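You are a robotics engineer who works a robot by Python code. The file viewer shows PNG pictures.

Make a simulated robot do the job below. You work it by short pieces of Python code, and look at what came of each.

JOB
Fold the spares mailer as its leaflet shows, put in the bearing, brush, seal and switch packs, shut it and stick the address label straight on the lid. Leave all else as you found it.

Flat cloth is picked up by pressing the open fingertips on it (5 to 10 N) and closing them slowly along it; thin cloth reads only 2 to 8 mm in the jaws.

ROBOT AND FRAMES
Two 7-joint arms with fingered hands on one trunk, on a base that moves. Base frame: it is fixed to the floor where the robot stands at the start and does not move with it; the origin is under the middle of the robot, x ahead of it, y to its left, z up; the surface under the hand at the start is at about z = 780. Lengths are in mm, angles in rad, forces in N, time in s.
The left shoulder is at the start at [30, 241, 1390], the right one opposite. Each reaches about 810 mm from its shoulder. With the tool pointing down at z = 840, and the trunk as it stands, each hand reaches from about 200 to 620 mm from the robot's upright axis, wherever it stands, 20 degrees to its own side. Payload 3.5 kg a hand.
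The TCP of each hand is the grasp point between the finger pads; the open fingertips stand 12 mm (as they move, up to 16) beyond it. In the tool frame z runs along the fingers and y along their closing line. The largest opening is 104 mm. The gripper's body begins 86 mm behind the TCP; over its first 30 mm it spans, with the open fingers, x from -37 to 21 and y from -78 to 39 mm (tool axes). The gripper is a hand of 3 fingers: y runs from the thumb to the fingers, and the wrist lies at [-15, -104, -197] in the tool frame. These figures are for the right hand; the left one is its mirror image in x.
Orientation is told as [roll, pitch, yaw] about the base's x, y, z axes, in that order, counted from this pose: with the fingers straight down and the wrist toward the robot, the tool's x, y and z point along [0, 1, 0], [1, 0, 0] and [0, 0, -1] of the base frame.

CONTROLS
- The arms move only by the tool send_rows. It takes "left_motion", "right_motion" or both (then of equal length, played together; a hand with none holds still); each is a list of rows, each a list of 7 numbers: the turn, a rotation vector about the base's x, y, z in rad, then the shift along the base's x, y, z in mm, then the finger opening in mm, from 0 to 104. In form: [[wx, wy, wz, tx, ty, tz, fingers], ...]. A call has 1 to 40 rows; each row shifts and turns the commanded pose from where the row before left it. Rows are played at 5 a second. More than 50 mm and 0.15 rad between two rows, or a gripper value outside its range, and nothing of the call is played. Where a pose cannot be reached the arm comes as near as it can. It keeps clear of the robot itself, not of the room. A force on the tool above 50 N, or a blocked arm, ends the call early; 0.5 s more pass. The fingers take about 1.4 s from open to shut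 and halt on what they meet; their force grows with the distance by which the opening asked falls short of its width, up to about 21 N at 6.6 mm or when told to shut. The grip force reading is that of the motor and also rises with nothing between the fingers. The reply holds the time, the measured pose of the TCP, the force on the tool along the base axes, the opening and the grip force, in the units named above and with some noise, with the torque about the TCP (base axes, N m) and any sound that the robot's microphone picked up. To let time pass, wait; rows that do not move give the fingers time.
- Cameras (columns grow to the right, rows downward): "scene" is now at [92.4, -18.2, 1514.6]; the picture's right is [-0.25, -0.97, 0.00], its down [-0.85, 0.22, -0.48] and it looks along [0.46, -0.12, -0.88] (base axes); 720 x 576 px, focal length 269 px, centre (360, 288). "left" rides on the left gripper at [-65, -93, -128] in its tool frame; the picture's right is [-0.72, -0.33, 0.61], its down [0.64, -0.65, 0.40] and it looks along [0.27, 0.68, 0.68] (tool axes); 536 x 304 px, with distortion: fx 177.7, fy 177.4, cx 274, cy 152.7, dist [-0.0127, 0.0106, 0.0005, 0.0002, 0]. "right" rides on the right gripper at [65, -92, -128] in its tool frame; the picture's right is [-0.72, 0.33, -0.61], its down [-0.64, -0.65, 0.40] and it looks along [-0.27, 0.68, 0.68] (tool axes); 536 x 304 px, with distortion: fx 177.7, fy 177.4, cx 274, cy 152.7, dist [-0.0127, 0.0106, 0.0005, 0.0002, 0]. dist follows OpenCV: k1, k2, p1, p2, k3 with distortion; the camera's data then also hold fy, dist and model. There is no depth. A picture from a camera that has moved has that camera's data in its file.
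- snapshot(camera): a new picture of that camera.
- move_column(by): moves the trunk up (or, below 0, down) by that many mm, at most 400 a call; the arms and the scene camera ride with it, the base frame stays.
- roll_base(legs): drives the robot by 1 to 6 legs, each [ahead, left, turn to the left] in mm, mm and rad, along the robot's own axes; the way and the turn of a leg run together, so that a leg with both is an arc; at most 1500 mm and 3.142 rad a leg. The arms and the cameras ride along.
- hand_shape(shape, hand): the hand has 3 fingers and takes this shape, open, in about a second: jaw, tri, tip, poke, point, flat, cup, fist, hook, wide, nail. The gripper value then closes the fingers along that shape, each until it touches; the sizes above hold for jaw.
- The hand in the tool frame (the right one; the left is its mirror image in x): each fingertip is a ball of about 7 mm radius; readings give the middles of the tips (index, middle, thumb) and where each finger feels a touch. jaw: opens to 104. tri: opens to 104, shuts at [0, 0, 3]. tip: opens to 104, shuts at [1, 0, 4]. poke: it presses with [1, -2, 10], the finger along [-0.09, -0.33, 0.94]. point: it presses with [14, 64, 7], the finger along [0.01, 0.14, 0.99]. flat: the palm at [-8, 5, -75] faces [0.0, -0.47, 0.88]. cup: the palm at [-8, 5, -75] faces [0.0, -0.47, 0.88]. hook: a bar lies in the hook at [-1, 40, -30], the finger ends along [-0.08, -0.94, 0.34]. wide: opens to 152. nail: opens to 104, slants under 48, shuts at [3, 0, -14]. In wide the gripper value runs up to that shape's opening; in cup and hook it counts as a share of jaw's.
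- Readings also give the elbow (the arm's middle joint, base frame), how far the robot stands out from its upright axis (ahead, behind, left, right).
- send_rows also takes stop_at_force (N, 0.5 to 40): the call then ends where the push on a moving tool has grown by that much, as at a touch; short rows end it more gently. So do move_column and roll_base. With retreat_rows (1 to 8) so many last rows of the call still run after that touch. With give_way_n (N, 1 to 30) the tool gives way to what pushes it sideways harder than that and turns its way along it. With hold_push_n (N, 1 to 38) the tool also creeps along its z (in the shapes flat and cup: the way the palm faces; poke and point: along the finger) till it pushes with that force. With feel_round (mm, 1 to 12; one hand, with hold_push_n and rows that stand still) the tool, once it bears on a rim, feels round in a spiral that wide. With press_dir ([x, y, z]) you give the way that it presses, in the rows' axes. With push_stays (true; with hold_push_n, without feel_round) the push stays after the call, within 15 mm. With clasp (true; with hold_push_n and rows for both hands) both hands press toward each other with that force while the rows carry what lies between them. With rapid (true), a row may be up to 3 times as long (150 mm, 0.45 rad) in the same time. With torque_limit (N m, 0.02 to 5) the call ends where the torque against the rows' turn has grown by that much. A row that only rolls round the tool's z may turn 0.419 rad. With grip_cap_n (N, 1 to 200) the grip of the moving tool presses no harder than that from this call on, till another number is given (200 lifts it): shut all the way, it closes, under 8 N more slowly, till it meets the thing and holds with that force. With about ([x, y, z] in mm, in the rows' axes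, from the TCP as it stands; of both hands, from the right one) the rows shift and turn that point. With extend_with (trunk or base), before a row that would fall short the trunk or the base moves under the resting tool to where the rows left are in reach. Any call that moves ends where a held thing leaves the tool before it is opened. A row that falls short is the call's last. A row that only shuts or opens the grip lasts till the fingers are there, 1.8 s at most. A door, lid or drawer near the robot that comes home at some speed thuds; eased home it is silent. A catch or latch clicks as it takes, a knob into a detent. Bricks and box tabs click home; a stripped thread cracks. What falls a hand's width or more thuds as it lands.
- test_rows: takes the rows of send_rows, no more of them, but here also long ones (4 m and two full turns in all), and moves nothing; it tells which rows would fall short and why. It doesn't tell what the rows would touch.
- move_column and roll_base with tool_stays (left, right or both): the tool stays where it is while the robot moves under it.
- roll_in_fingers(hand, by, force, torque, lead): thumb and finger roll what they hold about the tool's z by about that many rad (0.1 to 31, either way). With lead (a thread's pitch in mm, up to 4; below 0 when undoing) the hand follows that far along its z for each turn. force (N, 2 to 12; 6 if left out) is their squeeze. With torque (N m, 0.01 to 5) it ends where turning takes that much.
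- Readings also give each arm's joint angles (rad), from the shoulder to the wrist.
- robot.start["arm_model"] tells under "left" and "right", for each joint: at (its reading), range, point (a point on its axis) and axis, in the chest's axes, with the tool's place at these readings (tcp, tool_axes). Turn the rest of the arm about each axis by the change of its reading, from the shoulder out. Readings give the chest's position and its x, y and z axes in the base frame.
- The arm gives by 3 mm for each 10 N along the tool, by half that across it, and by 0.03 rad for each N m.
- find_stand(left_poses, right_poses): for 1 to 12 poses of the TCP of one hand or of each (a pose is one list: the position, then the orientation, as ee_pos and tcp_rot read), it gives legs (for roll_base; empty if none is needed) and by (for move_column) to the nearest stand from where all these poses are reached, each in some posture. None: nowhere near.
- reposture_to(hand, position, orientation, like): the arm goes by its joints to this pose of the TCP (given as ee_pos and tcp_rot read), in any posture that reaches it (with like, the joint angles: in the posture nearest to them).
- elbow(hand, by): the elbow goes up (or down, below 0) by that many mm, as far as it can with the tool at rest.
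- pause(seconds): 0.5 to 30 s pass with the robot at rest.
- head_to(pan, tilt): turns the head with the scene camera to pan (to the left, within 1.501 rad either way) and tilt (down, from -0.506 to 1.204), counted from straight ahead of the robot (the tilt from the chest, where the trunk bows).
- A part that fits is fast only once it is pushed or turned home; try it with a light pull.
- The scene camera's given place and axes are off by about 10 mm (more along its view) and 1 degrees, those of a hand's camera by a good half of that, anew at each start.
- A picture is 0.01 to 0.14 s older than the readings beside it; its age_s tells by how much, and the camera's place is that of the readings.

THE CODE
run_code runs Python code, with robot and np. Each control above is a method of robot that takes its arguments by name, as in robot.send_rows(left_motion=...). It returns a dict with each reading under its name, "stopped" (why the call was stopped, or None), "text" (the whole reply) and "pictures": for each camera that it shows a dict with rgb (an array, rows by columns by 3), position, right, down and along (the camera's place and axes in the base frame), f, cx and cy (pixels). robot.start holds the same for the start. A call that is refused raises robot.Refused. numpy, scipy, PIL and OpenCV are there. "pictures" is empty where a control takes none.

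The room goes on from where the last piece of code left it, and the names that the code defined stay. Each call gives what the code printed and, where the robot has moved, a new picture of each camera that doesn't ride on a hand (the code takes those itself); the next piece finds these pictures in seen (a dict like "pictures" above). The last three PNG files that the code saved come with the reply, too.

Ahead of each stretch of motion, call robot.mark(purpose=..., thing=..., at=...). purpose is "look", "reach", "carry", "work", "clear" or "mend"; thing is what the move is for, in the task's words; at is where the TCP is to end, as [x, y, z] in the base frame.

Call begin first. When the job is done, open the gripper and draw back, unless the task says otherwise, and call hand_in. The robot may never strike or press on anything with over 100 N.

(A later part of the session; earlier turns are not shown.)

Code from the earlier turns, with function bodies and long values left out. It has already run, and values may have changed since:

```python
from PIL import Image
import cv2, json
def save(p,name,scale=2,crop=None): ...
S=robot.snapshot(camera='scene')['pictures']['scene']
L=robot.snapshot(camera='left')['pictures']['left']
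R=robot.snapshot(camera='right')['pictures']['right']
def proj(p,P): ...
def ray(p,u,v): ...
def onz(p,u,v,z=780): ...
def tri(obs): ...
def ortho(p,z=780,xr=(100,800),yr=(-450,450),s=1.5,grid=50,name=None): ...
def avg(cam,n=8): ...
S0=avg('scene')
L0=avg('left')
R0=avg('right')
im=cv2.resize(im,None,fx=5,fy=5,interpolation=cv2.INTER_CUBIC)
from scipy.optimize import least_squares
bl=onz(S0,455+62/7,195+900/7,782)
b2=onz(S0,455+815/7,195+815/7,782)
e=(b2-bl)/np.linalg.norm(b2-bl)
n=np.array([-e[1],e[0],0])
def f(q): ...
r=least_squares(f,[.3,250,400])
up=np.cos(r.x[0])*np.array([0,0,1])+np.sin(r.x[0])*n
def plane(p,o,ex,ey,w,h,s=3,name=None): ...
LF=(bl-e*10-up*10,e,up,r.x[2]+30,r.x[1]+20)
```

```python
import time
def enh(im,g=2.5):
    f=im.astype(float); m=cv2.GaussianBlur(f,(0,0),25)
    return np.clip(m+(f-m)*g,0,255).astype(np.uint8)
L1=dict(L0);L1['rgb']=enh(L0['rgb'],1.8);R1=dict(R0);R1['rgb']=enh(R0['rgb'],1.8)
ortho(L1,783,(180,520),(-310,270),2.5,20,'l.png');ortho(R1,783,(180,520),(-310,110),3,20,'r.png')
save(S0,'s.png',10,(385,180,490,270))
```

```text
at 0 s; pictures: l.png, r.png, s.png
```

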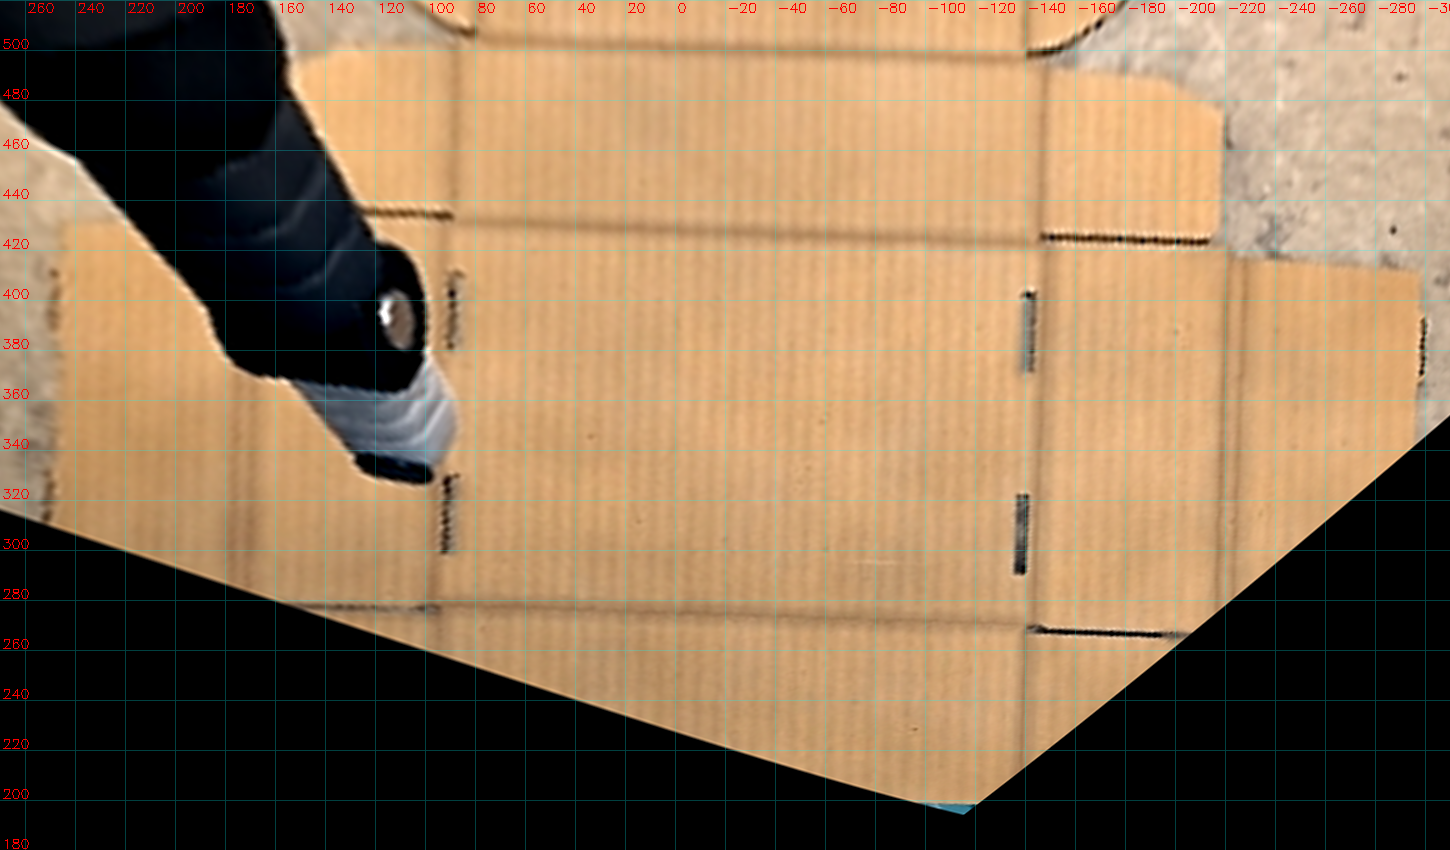

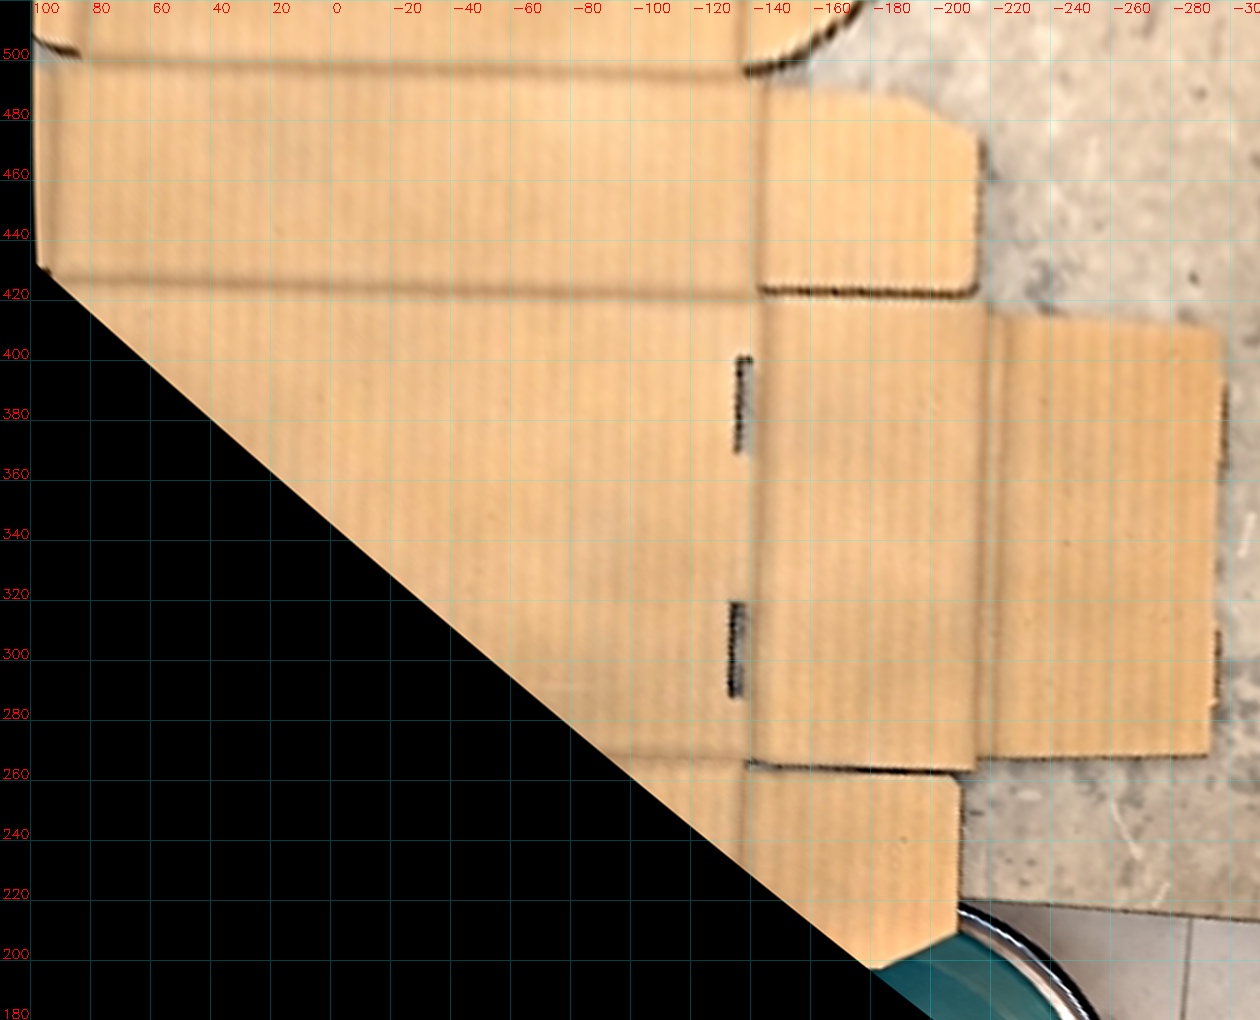

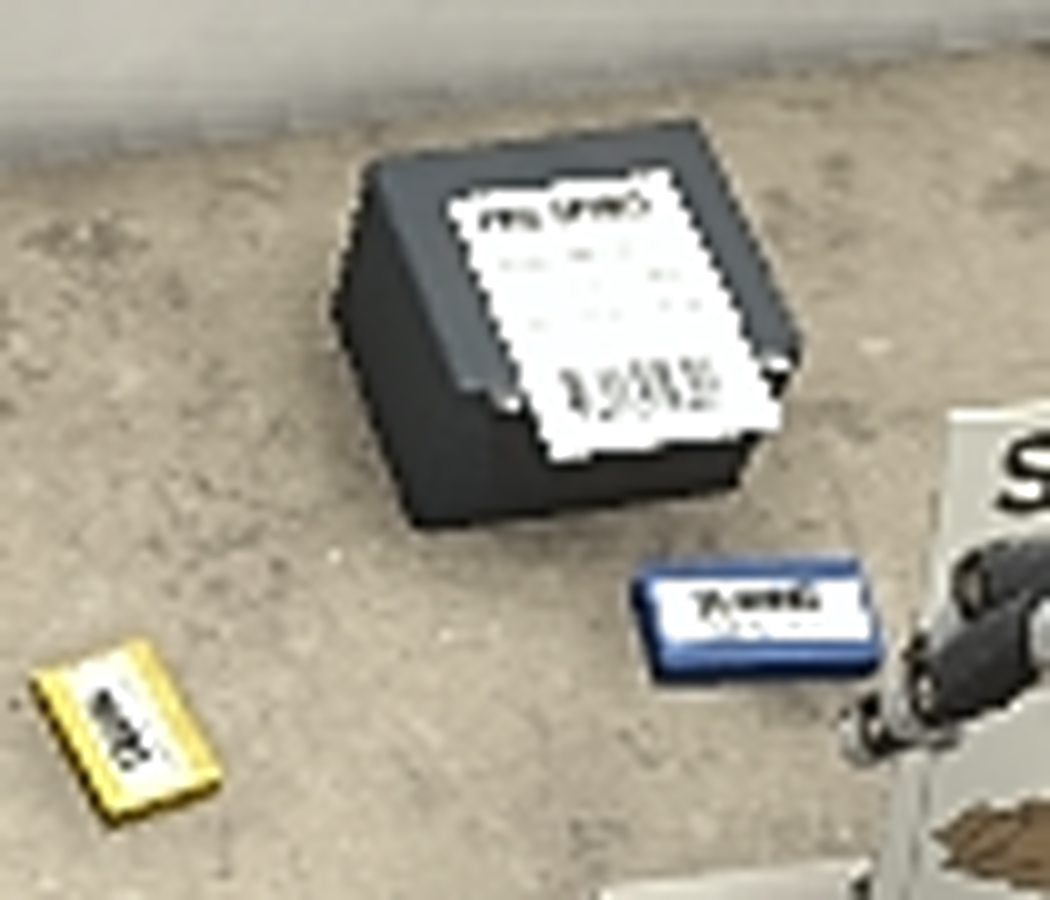

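```python
from scipy.spatial.transform import Rotation as Ro
RZ0=np.array([[0,1,0],[1,0,0],[0,0,-1.]]).T
def Rm(rpy): return Ro.from_euler('xyz',rpy).as_matrix()@RZ0
def rpy_of(R): return Ro.from_matrix(R@RZ0.T).as_euler('xyz')
AM=robot.start['arm_model']
def fk(hand,q,chest_p,chest_R,pts=False):
    m=AM[hand];R=np.eye(3);t=np.zeros(3);P=[];A=[]
    for i in range(7):
        a=np.array(m['axis'][i]);p=np.array(m['point'][i])
        P.append(chest_p+chest_R@(R@p+t));A.append(chest_R@R@a)
        Ri=Ro.from_rotvec(a/np.linalg.norm(a)*(q[i]-m['at'][i])).as_matrix()
        t=t+R@(p-Ri@p);R=R@Ri
    pos=chest_p+chest_R@(R@np.array(m['tcp'])+t);Rt=chest_R@R@np.array(m['tool_axes']).T
    return (pos,Rt,np.array(P),np.array(A)) if pts else (pos,Rt)
st=robot.start
CP=np.array(st['chest position']);CR=np.array(st['chest axes']).T
for h in ('left','right'):
    p,Rr,P,A=fk(h,st[h+'_joint angles'],CP,CR,True);print(p,rpy_of(Rr));print(P.round())
    print('in tool',((P-p)@Rr).round()[4:],(A@Rr).round(2)[6])
a=cv2.resize(L0['rgb'][100:280,200:340],None,fx=5,fy=5,interpolation=cv2.INTER_CUBIC)
b=cv2.resize(R0['rgb'][100:280,210:350],None,fx=5,fy=5,interpolation=cv2.INTER_CUBIC)
Image.fromarray(np.hstack([a,b])).save('l.png')
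save(S0,'s.png',12,(460,220,570,315))
for h,p in (('left',L0),('right',R0)):
    Rr=Rm(st[h+'_tcp_rot']);T=np.array(st[h+'_ee_pos'])+np.array(st[h+'_fingertips'])@Rr.T
    print(h,proj(p,T).round(1),proj(S0,T).round(1))
```

```text
[ 345.7504029    -8.33581176 1021.65770115] [-1.77472204e-03 -3.87180126e-04 -3.51014107e-06]
[[  29.  173. 1389.]
 [  29.  240. 1389.]
 [  40.  236. 1300.]
 [  85.  203. 1094.]
 [ 143.  133. 1117.]
 [ 241.    7. 1219.]
 [ 274.    7. 1175.]]
in tool [[ 141. -203.  -96.]
 [  15. -104. -197.]
 [  15.  -71. -153.]] [ 0.  -0.6 -0.8]
[ 308.34163558 -350.90175274 1018.90209126] [1.82096210e-05 6.90757149e-04 1.06076242e-03]
[[  29. -174. 1389.]
 [  29. -241. 1389.]
 [  -5. -307. 1337.]
 [ -58. -465. 1204.]
 [  33. -445. 1195.]
 [ 204. -366. 1216.]
 [ 237. -366. 1172.]]
in tool [[ -94. -275. -175.]
 [ -15. -104. -197.]
 [ -15.  -71. -153.]] [0.  0.6 0.8]
left [[265.3 144.8]
 [256.5 154.6]
 [305.2 252.5]] [[321.8 274.7]
 [314.3 276.8]
 [329.3 325.3]]
right [[285.  145.7]
 [294.5 155.1]
 [244.5 252.1]] [[470.6 257.1]
 [477.2 255.6]
 [498.6 302.1]]
at 0 s; pictures: l.png, s.png
```

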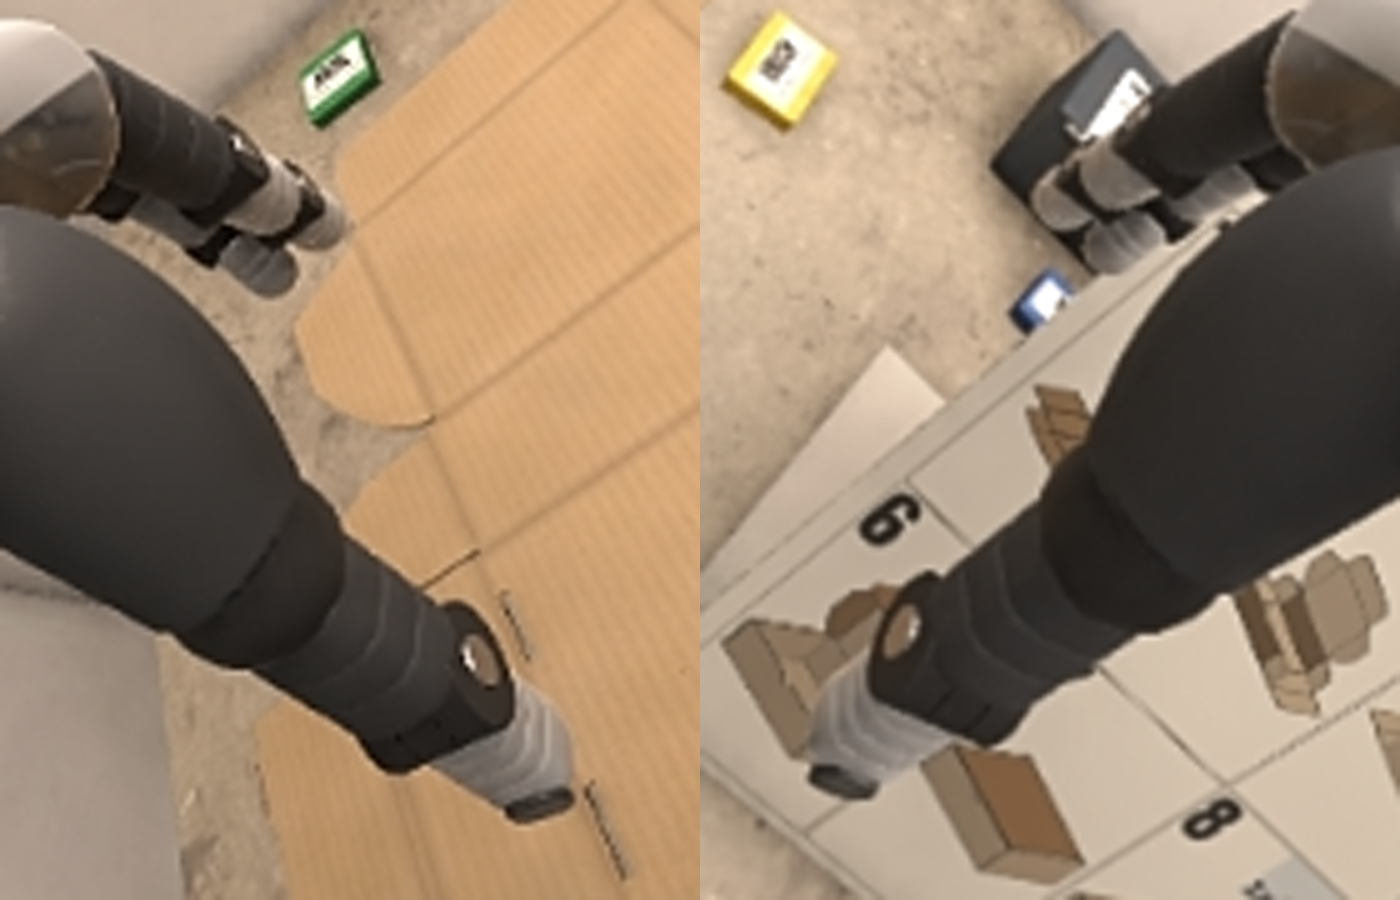

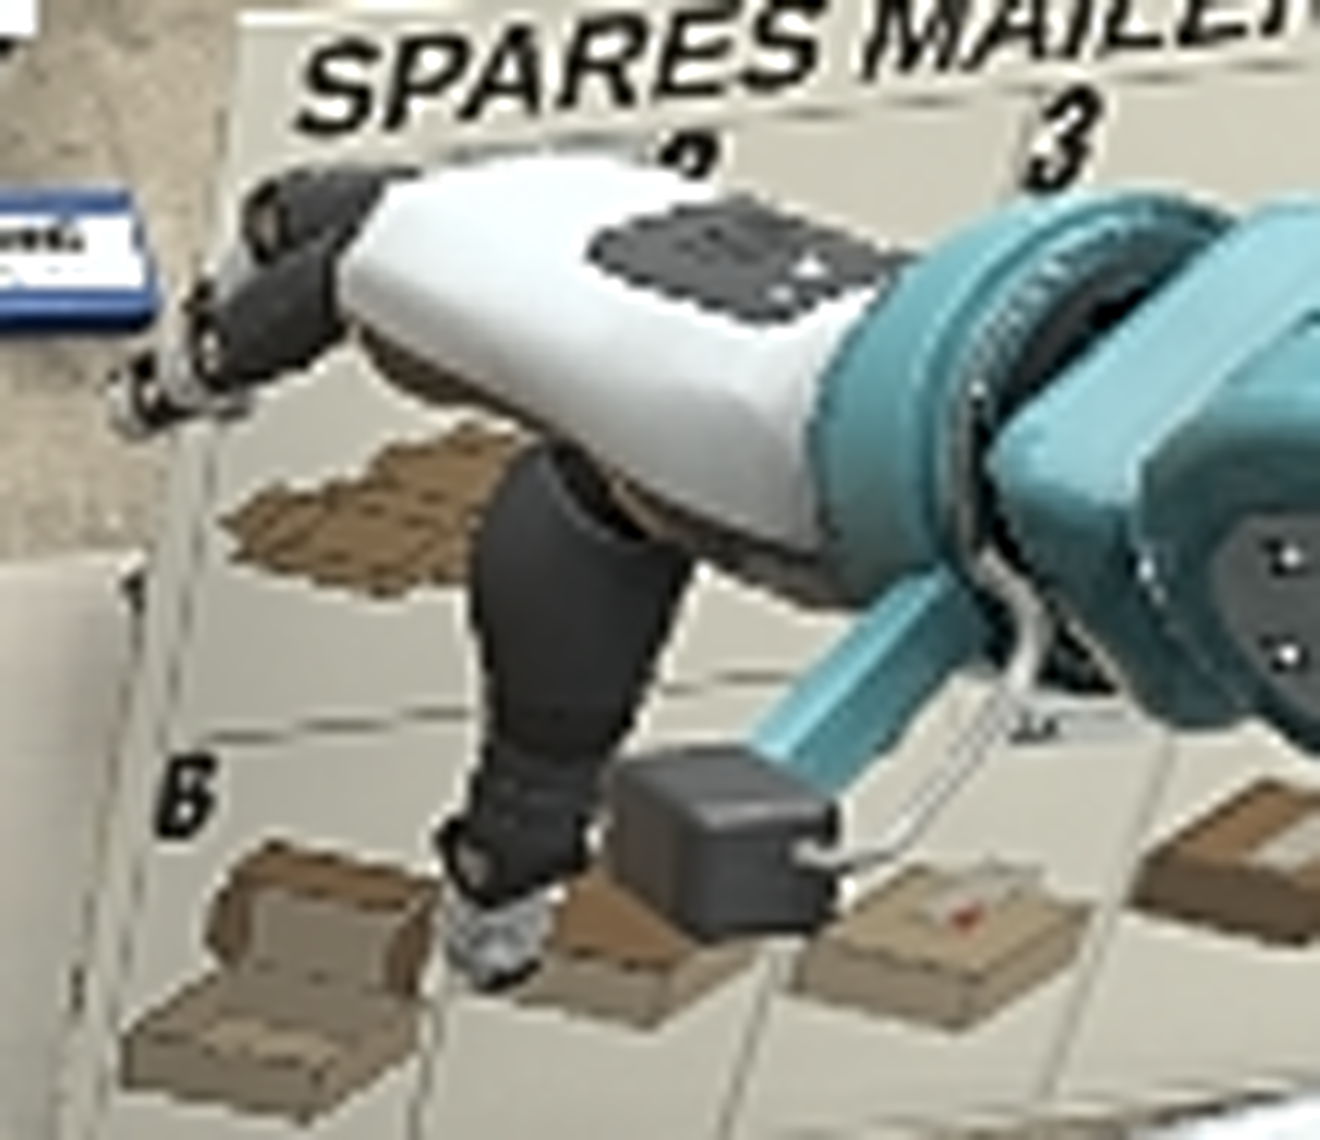

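```python
def ik(hand,pos,R,q0,cp,cR,w=0.02,iters=60):
    rng=np.array(AM[hand]['range']);q=np.array(q0,float)
    for it in range(iters):
        p,Rt,P,A=fk(hand,q,cp,cR,True)
        e=np.r_[(pos-p)/300,Ro.from_matrix(R@Rt.T).as_rotvec()]
        if np.linalg.norm(e)<1e-3: break
        J=np.vstack([np.cross(A,p-P).T/300,A.T])
        free=np.ones(7)
        for k in range(2):
            Jf=J*free; dq=Jf.T@np.linalg.solve(Jf@Jf.T+w*w*np.eye(6),e)
            bad=((q+dq<rng[:,0]+.03)&(dq<0))|((q+dq>rng[:,1]-.03)&(dq>0))
            if not bad.any(): break
            free=free*(~bad)
        q=np.clip(q+dq*min(1,.3/max(1e-9,np.abs(dq).max())),rng[:,0]+.03,rng[:,1]-.03)
    return q,np.linalg.norm(e[:3])*300,np.linalg.norm(e[3:])
rp=[[620,-170,775,0,.12,0],[560,-170,900,0,.1,0],[420,-170,980,0,0,0],[320,-170,950,0,0,0]]
lp=[[320,0,795,0,-.6,-.6],[380,30,795,-.4,0,-1.3]]
print(robot.find_stand(right_poses=rp)['text'])
print(robot.find_stand(left_poses=lp,right_poses=rp)['text'])
print(robot.find_stand(right_poses=rp+[[205,-60,770,0,0,1.3]])['text'])
print(robot.find_stand(right_poses=[[205,-60,770,0,0,1.3]])['text'])
print(robot.find_stand(right_poses=[[205,-60,770,0,-.6,.6]])['text'])
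print(robot.find_stand(right_poses=[[780,-130,795,0,-.3,0]],left_poses=[[780,25,795,0,-.3,0]])['text'])
```

```text
legs: [[-75.0, -75.0, 0.0]]
by: -400.0
legs: [[0.0, -225.0, 0.0], [0.0, 0.0, 0.262]]
by: -300.0
legs: [[75.0, 75.0, 0.0], [0.0, 0.0, 0.524]]
by: 0.0
legs: []
by: 0.0
legs: []
by: -100.0
legs: []
by: -400.0
at 0 s; pictures: scene
```

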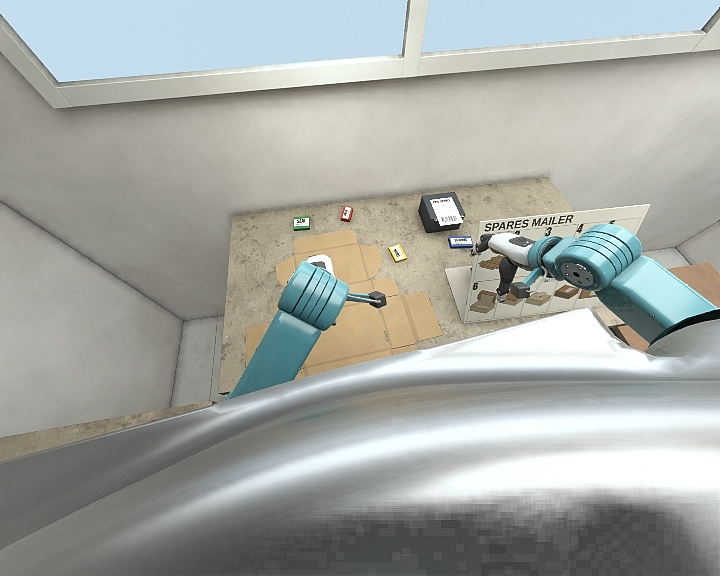

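```python
for x in (450,500,550,580,600,620,650,700,750,800):
    print(x,[robot.find_stand(right_poses=[[x,-170,780,0,p,0]])['text'].replace('\n',' ') for p in (0.12,0,-.3)])
print()
for P in ([320,-170,950,0,0,0],[420,-170,980,0,0,0],[560,-170,900,0,.1,0],[320,-170,950,0,0,.8],[420,-170,980,0,0,.8]):
    print(P,robot.find_stand(right_poses=[P])['text'].replace('\n',' '))
def cur(hand): 
    r=robot.snapshot(camera=hand); return r
print(robot.test_rows(right_motion=[[0,.12,0,312,180,-246,45]])['text'])
```

```text
450 ['legs: [] by: -100.0', 'legs: [] by: -100.0', 'legs: [] by: -100.0']
500 ['legs: [] by: -200.0', 'legs: [] by: -200.0', 'legs: [] by: -100.0']
550 ['legs: [] by: -200.0', 'legs: [] by: -200.0', 'legs: [] by: -200.0']
580 ['legs: [] by: -300.0', 'legs: [] by: -200.0', 'legs: [] by: -200.0']
600 ['legs: [] by: -300.0', 'legs: [] by: -300.0', 'legs: [] by: -200.0']
620 ['legs: [] by: -300.0', 'legs: [] by: -300.0', 'legs: [] by: -200.0']
650 ['legs: [] by: -400.0', 'legs: [] by: -300.0', 'legs: [] by: -300.0']
700 ['legs: [[0.0, 0.0, 0.262]] by: -300.0', 'legs: [] by: -400.0', 'legs: [] by: -300.0']
750 ['legs: [[75.0, 0.0, 0.0], [0.0, 0.0, 0.524]] by: -200.0', 'legs: [[0.0, 0.0, 0.524]] by: -300.0', 'legs: [] by: -400.0']
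800 ['legs: [[75.0, 0.0, 0.0], [0.0, 0.0, 1.047]] by: -200.0', 'legs: [[75.0, 0.0, 0.0], [0.0, 0.0, 1.047]] by: -200.0', 'legs: [[0.0, 0.0, 0.524]] by: -300.0']

[320, -170, 950, 0, 0, 0] legs: [] by: 0.0
[420, -170, 980, 0, 0, 0] legs: [] by: 0.0
[560, -170, 900, 0, 0.1, 0] legs: [] by: -100.0
[320, -170, 950, 0, 0, 0.8] legs: [] by: 0.0
[420, -170, 980, 0, 0, 0.8] legs: [] by: 0.0
right hand would fall short: row 1 (row 1: the arm is stretched; short by 77.0 mm and 0.017 rad; the last pose is in reach with the trunk moved by -200.0 mm; with extend_with the robot looks for a place from which the rows are in reach)
right fingertips at the last pose, as now bent (base frame): [[679.0, -165.0, 764.0], [680.0, -182.0, 763.0], [563.0, -171.0, 779.0]]
at 0 s; pictures: scene
```

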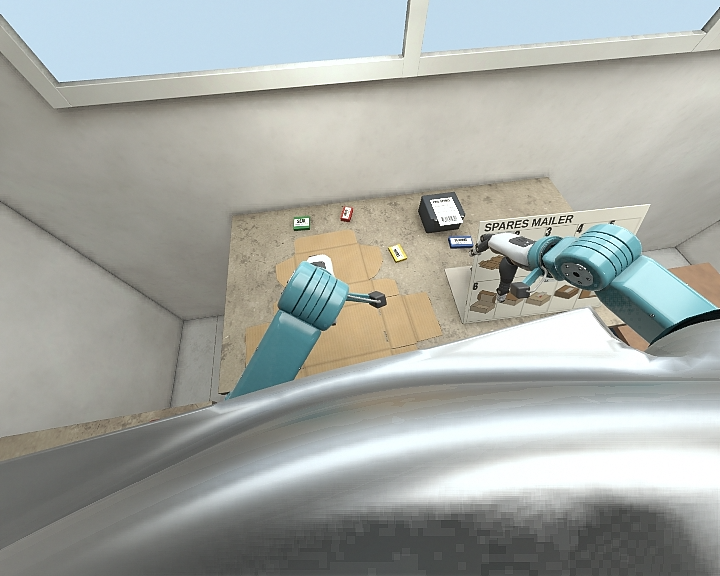

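```python
def sideview(p,pos,R,x0=0,name=None,s=3.5):
    o=pos+R@np.array([x0,-170,40]);im=plane(p,o,R[:,1],-R[:,2],290,280,s)
    ov=im.copy()
    for y in range(-160,121,20):
        c=int((y+170)*s);cv2.line(ov,(c,0),(c,im.shape[0]),(0,255,255),1);cv2.putText(im,str(y),(c+2,12),0,.4,(255,0,0),1)
    for z in range(-240,41,20):
        r_=int((z+240)*s);cv2.line(ov,(0,r_),(im.shape[1],r_),(0,255,255),1);cv2.putText(im,str(z),(2,r_-2),0,.4,(255,0,0),1)
    im=cv2.addWeighted(im,.7,ov,.3,0)
    if name: Image.fromarray(im).save(name)
    return im
pos=np.array(st['right_ee_pos']);Rr=Rm(st['right_tcp_rot'])
sideview(R0,pos,Rr,3,'r.png');sideview(S0,pos,Rr,0,'s.png')
```

```text
at 0 s; pictures: r.png, s.png
```

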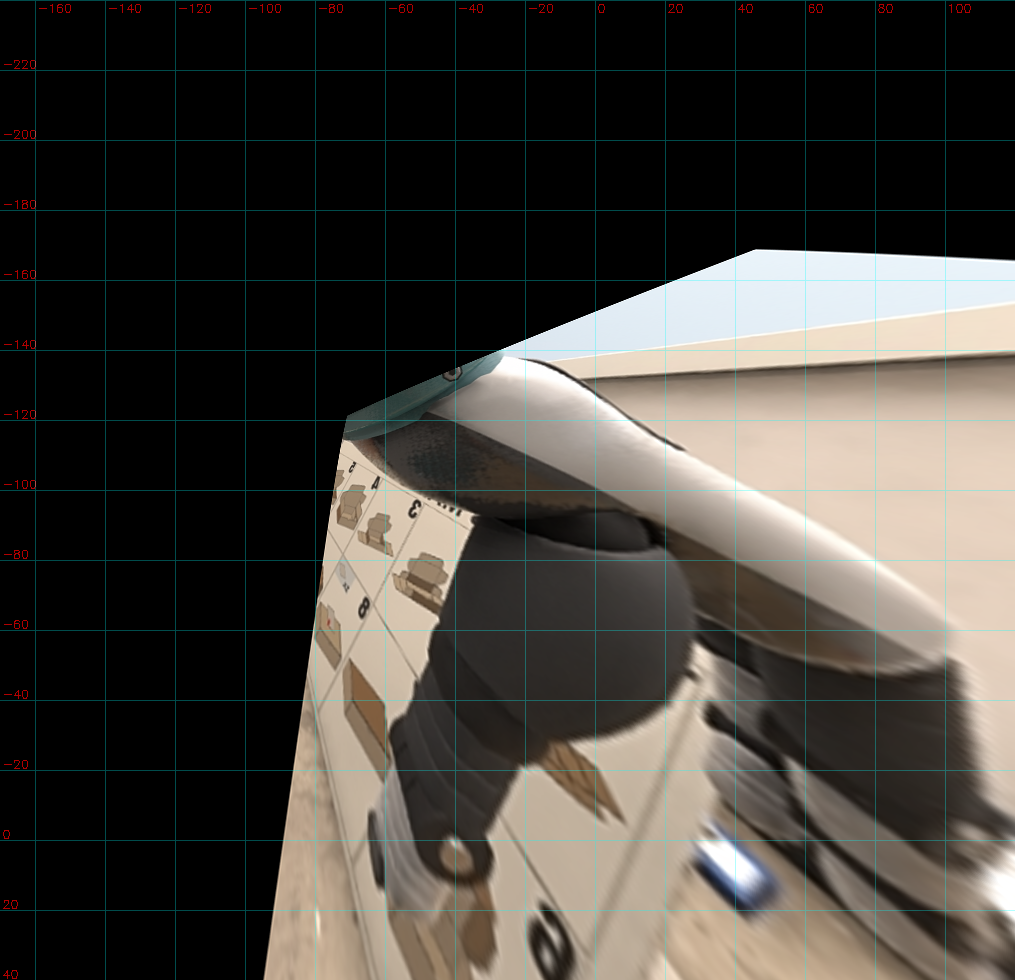

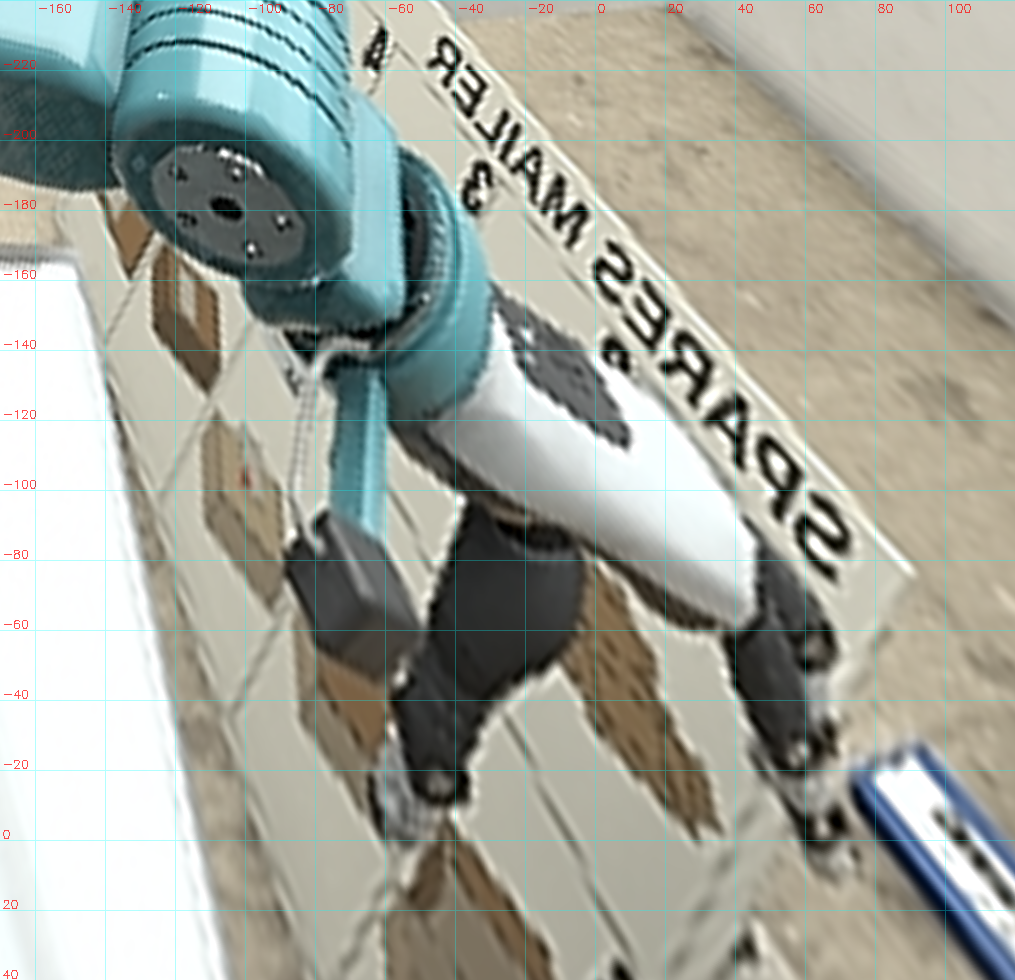

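```python
from scipy.interpolate import PchipInterpolator
from scipy.spatial.transform import Slerp
np.set_printoptions(suppress=True,precision=2,linewidth=160)
ST=dict(robot.start); GW={'left':104,'right':104}
def upd(r,show=True,hands=('left','right')):
    ST.update({k:v for k,v in r.items() if k not in('pictures','text')})
    if show:
        print('t',r.get('time'),'stopped:',r.get('stopped'))
        for h in hands:
            print(' ',h,r[h+'_ee_pos'],r[h+'_tcp_rot'],'F',r[h+'_wrist_force'],'T',r[h+'_torque'],'w',r[h+'_width'],'g',r[h+'_grip_force'])
        known=('time','left_','right_','trunk travel','robot x','stands out','chest ','head pan')
        for l in r['text'].split('\n'):
            if not l.startswith(known) or 'touch' in l or 'mean' in l: print('  >',l)
    return r
def now(h): return (np.array(ST[h+'_ee_pos'],float),Rm(ST[h+'_tcp_rot']),GW[h])
def K(p,rot,w): return (np.array(p,float),Rm(rot) if np.shape(rot)==(3,) else np.array(rot),float(w))
def ang(Ra,Rb): return np.linalg.norm(Ro.from_matrix(Rb@Ra.T).as_rotvec())
def cost(keys,v,wv): return np.r_[0,np.cumsum([max(np.linalg.norm(b[0]-a[0])/v,ang(a[1],b[1])/wv,abs(b[2]-a[2])/20,1e-3) for a,b in zip(keys,keys[1:])])]
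def samp(keys,v=35,wv=.12,n=None,ease=True):
    c=cost(keys,v,wv)
    if n is None: n=max(1,int(np.ceil(c[-1]+(1.2 if ease and c[-1]>2 else 0))))
    wt=np.ones(n)
    if ease and n>=4: wt[0]=.55;wt[-1]=.4
    s=np.cumsum(wt)/wt.sum()*c[-1]; s[-1]=c[-1]
    P=PchipInterpolator(c,np.array([k[0] for k in keys]))(s)
    Rs=Slerp(c,Ro.from_matrix([k[1] for k in keys]))(np.clip(s,0,c[-1])).as_matrix()
    W=np.interp(s,c,[k[2] for k in keys])
    return [(P[i],Rs[i],W[i]) for i in range(n)]
def torows(start,sm):
    rows=[];a=start
    for b in sm:
        rows.append([float(x) for x in np.r_[Ro.from_matrix(b[1]@a[1].T).as_rotvec(),b[0]-a[0],np.clip(b[2],0,152)]]);a=b
    return rows
def plan(left=None,right=None,v=35,wv=.12,ease=True,start={}):
    ks={h:[start.get(h) or now(h)]+list(k) for h,k in (('left',left),('right',right)) if k}
    n=max(len(samp(k,v,wv,None,ease)) for k in ks.values())
    while True:
        out={h+'_motion':torows(k[0],samp(k,v,wv,n,ease)) for h,k in ks.items()}
        if all(np.linalg.norm(r[:3])<.149 and np.linalg.norm(r[3:6])<49.5 for m in out.values() for r in m): return out
        n+=1
def test(m): print(len(next(iter(m.values()))),'rows:',robot.test_rows(**m)['text'])
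def send(m,**kw):
    r=robot.send_rows(**m,**kw)
    for k,rows in m.items(): GW[k[:-7]]=rows[-1][6]
    return upd(r)
def tips(h): p,R,_=now(h); return p+np.array(ST[h+'_fingertips'])@R.T
def snap(cam,n=4):
    p=avg(cam,n); return p
def Rz(a): return Ro.from_rotvec([0,0,a]).as_matrix()
def Rx(a): return Ro.from_rotvec([a,0,0]).as_matrix()
def Ry(a): return Ro.from_rotvec([0,a,0]).as_matrix()
BX=dict(c=np.array([348.5,-23.5,780.]),yaw=-.03)
def B(u,v,z): return BX['c']+Rz(BX['yaw'])@np.array([u,v,z],float)
def BR(rot): return Rz(BX['yaw'])@(Rm(rot) if np.shape(rot)==(3,) else rot)
def toB(P): return (np.asarray(P)-BX['c'])@Rz(BX['yaw'])
lk=K(B(-10,55,14),BR([0,-.35,-1.3]),0)
for P in ([215,-70,775,0,-.4,.4],[215,-70,775,0,-.3,.7],[300,-60,830,0,0,.4]):
    print(robot.find_stand(right_poses=[P],left_poses=[list(lk[0])+list(rpy_of(lk[1]))])['text'].replace('\n',' '))
m=plan(left=[K(lk[0]+[0,0,190],lk[1],0)],right=[K([222,-75,985],[0,-.35,.5],45)]);test(m)
```

```text
legs: [] by: -100.0
legs: [] by: -100.0
legs: [] by: -100.0
13 rows: right hand would fall short: row 12, 13 (row 12: the arm would meet the robot's body; short by 15.0 mm and 0.035 rad; the last pose is in reach with the trunk moved by 50.0 mm; with extend_with the robot looks for a place from which the rows are in reach)
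left fingertips at the last pose, as now bent (base frame): [[347.0, -22.0, 1002.0], [364.0, -20.0, 1001.0], [326.0, 86.0, 962.0]]
right fingertips at the last pose, as now bent (base frame): [[269.0, -43.0, 1001.0], [279.0, -57.0, 1000.0], [175.0, -101.0, 962.0]]
at 0 s; pictures: scene
```

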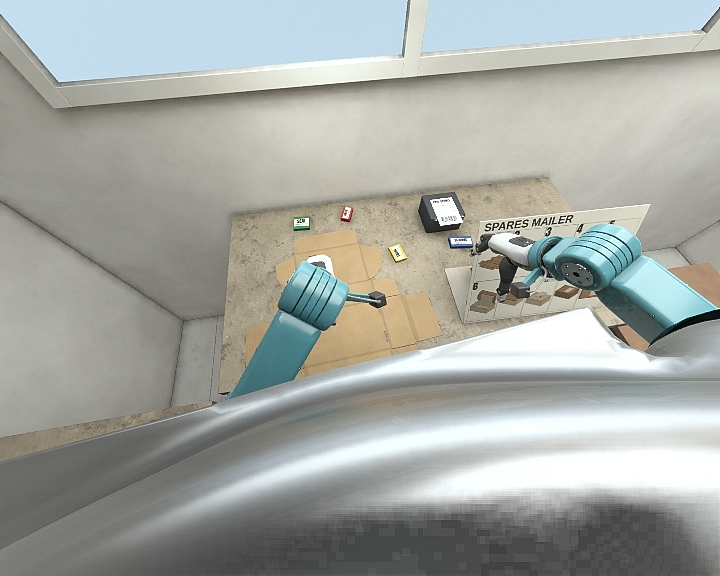

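```python
m=plan(left=[K(lk[0]+[0,0,140],lk[1],0)],right=[K([262,-200,975],[0,-.2,.3],70),K([228,-75,930],[0,-.35,.5],45)])
t=robot.test_rows(**m)['text'];print(t)
if 'short' not in t:
    robot.mark(purpose='reach',thing='front wall of the mailer',at=[228,-75,830])
    upd(robot.hand_shape(shape='nail',hand='right'));print(ST['right_fingertips'])
    m=plan(left=[K(lk[0]+[0,0,140],lk[1],0)],right=[K([262,-200,975],[0,-.2,.3],70),K([228,-75,930],[0,-.35,.5],45)])
    send(m);print(ST['right_fingertips'],ST['left_fingertips'])
    S=snap('scene');L=snap('left');R=snap('right');save(L,'l.png',2.5);save(R,'r.png',2.5)
    S1,L1,R1=S,L,R
    plane(S,*LF,name='s.png')
```

```text
every row is in reach
left fingertips at the last pose, as now bent (base frame): [[347.0, -22.0, 952.0], [364.0, -20.0, 951.0], [326.0, 86.0, 912.0]]
right fingertips at the last pose, as now bent (base frame): [[275.0, -43.0, 945.0], [284.0, -57.0, 945.0], [181.0, -101.0, 906.0]]
t 0.9 stopped: None
  left [346.9, -8.5, 1021.5] [-0.001, 0.001, -0.001] F [0.0, -0.1, 0.5] T [0.02, 0.0, -0.03] w 103.5 g 0.1
  right [308.2, -350.8, 1021.3] [-0.001, 0.0, 0.002] F [0.0, 0.1, 0.6] T [-0.02, -0.01, -0.03] w 102.9 g 0.0
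[[1.1, 58.2, 3.4], [-8.6, -3.6, -41.7], [0.1, -58.3, 2.0]]
t 4.2 stopped: None
  left [339.9, 34.0, 933.6] [0.006, -0.347, -1.33] F [-0.1, 0.0, -0.9] T [0.0, 0.0, -0.01] w 0.1 g 7.5
  right [228.5, -75.7, 929.3] [0.003, -0.352, 0.499] F [0.2, 0.6, -0.2] T [0.02, 0.02, 0.02] w 38.9 g 0.0
  > left joints allow a turn about the tool's z of: [0.0, 0.0]
  > right joints allow a turn about the tool's z of: [0.175, -3.84]
[[1.5, 22.5, -15.1], [-10.1, -3.9, -48.6], [0.7, -23.8, -15.7]] [[-5.9, 4.3, 4.4], [11.0, 3.8, 4.2], [-0.8, -8.4, 3.0]]
at 4 s; pictures: scene, l.png, r.png, s.png
```

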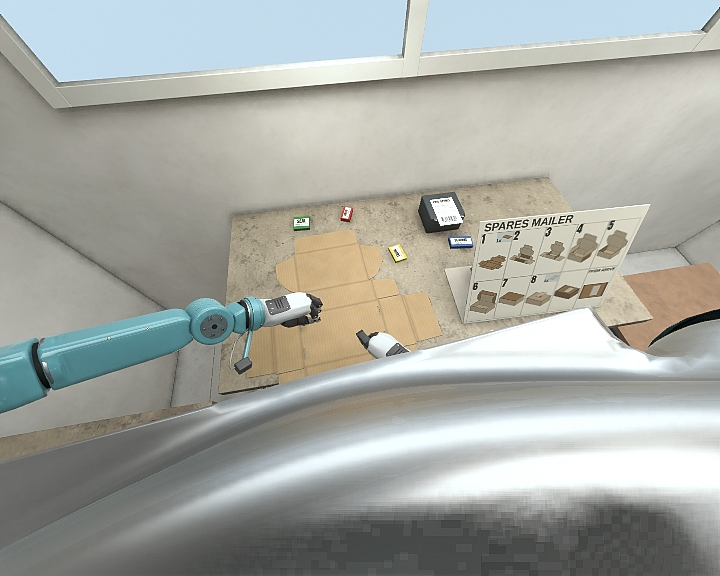

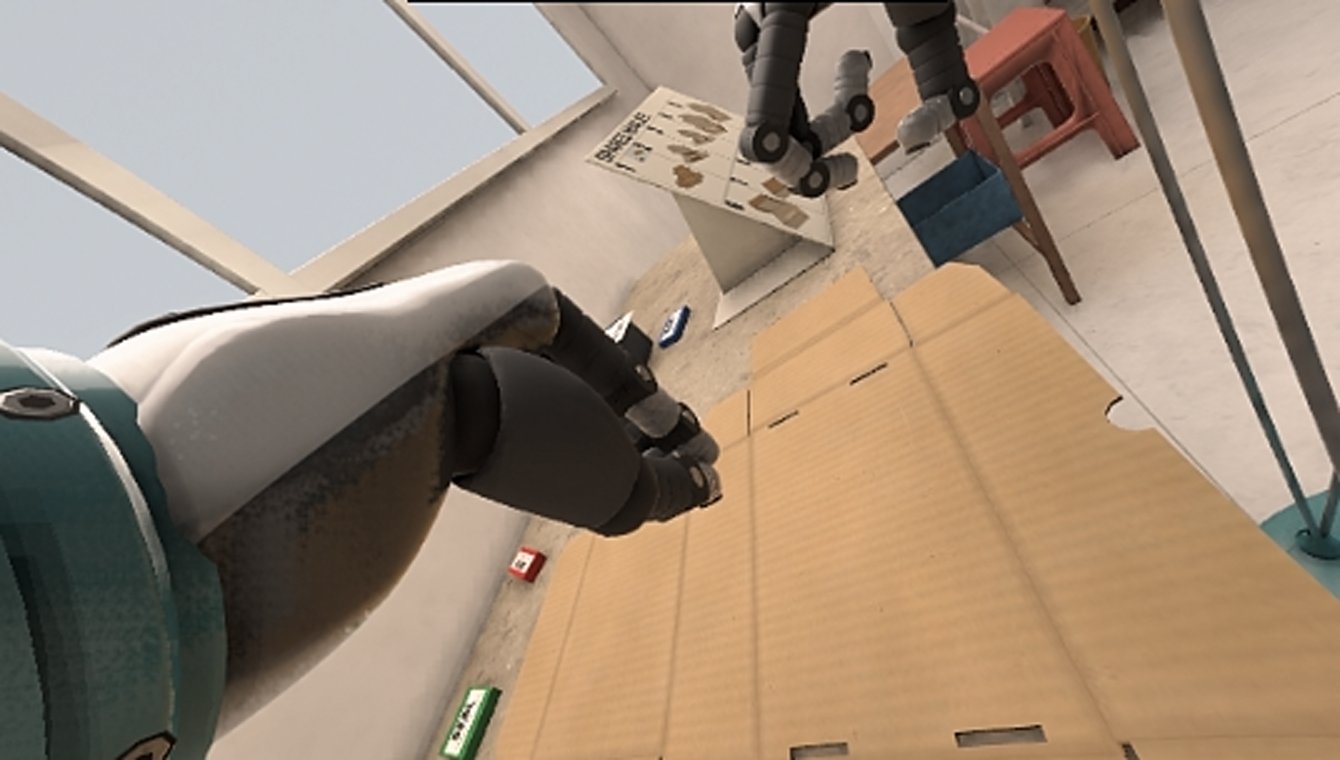

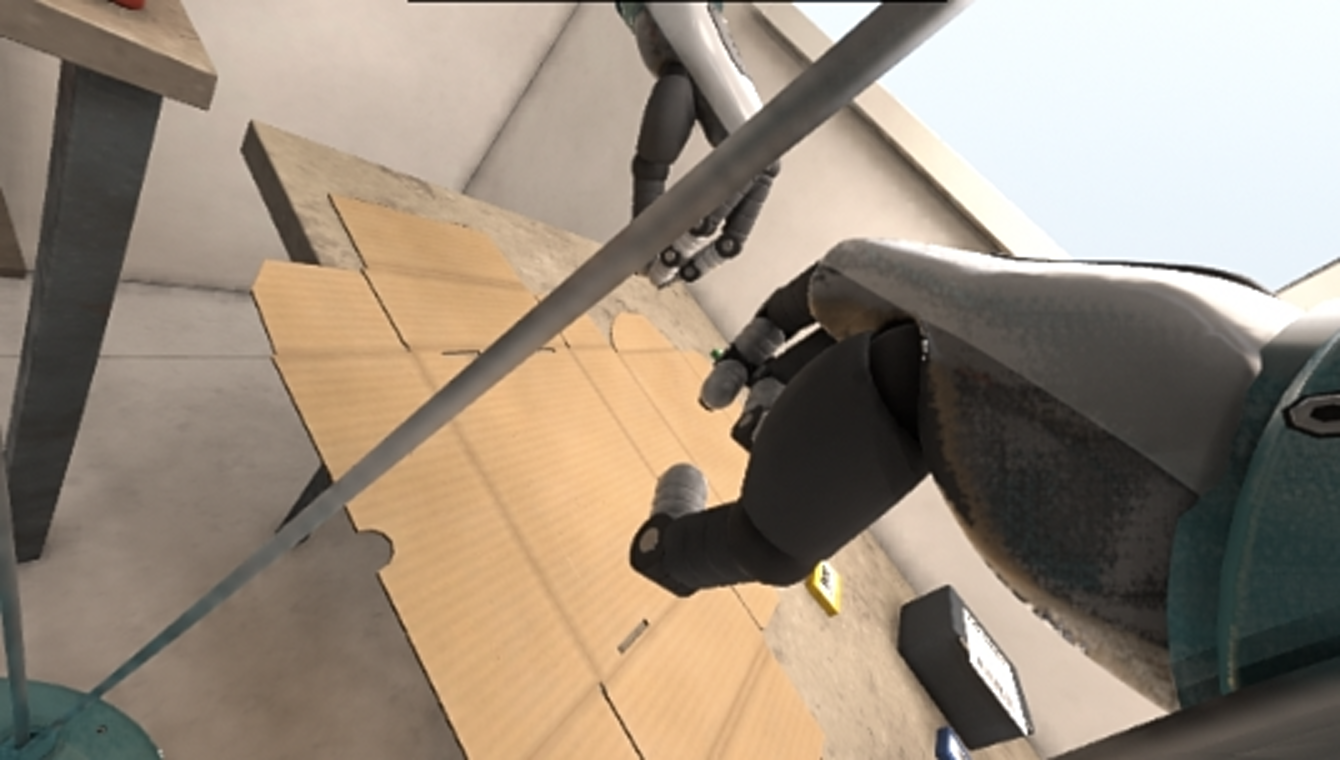

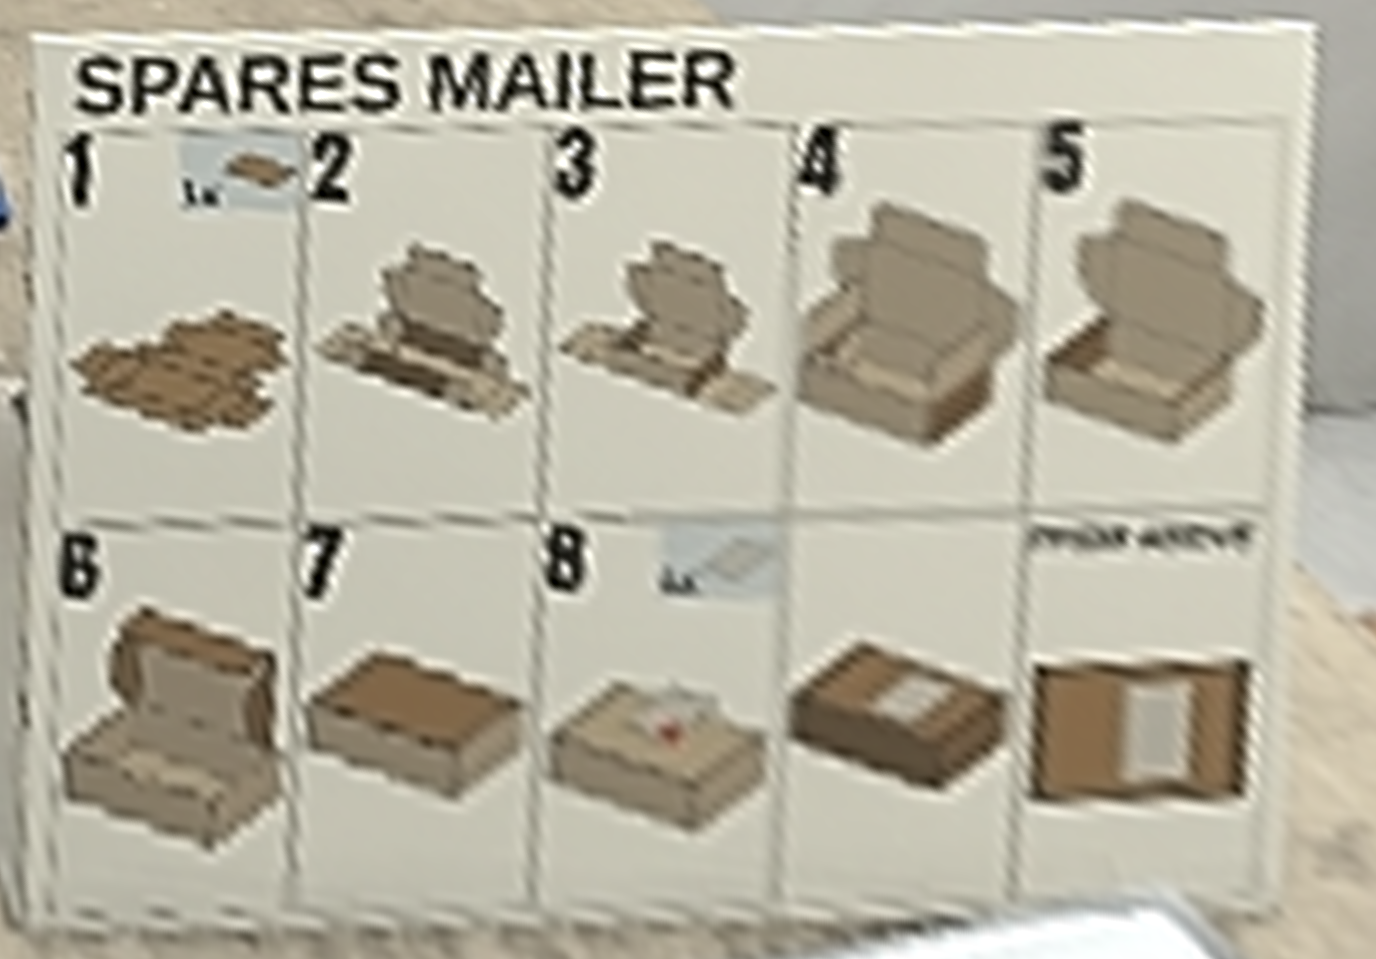

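```python
pos,Rr,_=now('right')
a=sideview(L,pos,Rr,1,s=5)[650:,450:1200]
Image.fromarray(a).save('a.png')
ortho(L,782,(170,520),(-310,150),3,20,'l.png');ortho(R,782,(170,520),(-200,320),2.8,20,'r.png')
print(ST['right_joint angles'],ST['right_elbow'],ST['left_joint angles'],ST['left_elbow'],ST['chest position'])
```

```text
[-0.656, 0.304, -0.492, 2.155, -0.253, -0.429, 0.187] [-134.2, -319.4, 1147.5] [0.89, 0.714, -1.724, 1.728, 1.506, -0.134, -0.681] [214.7, 417.2, 1225.9] [8.9, -0.5, 1390.0]
at 4 s; pictures: a.png, l.png, r.png
```

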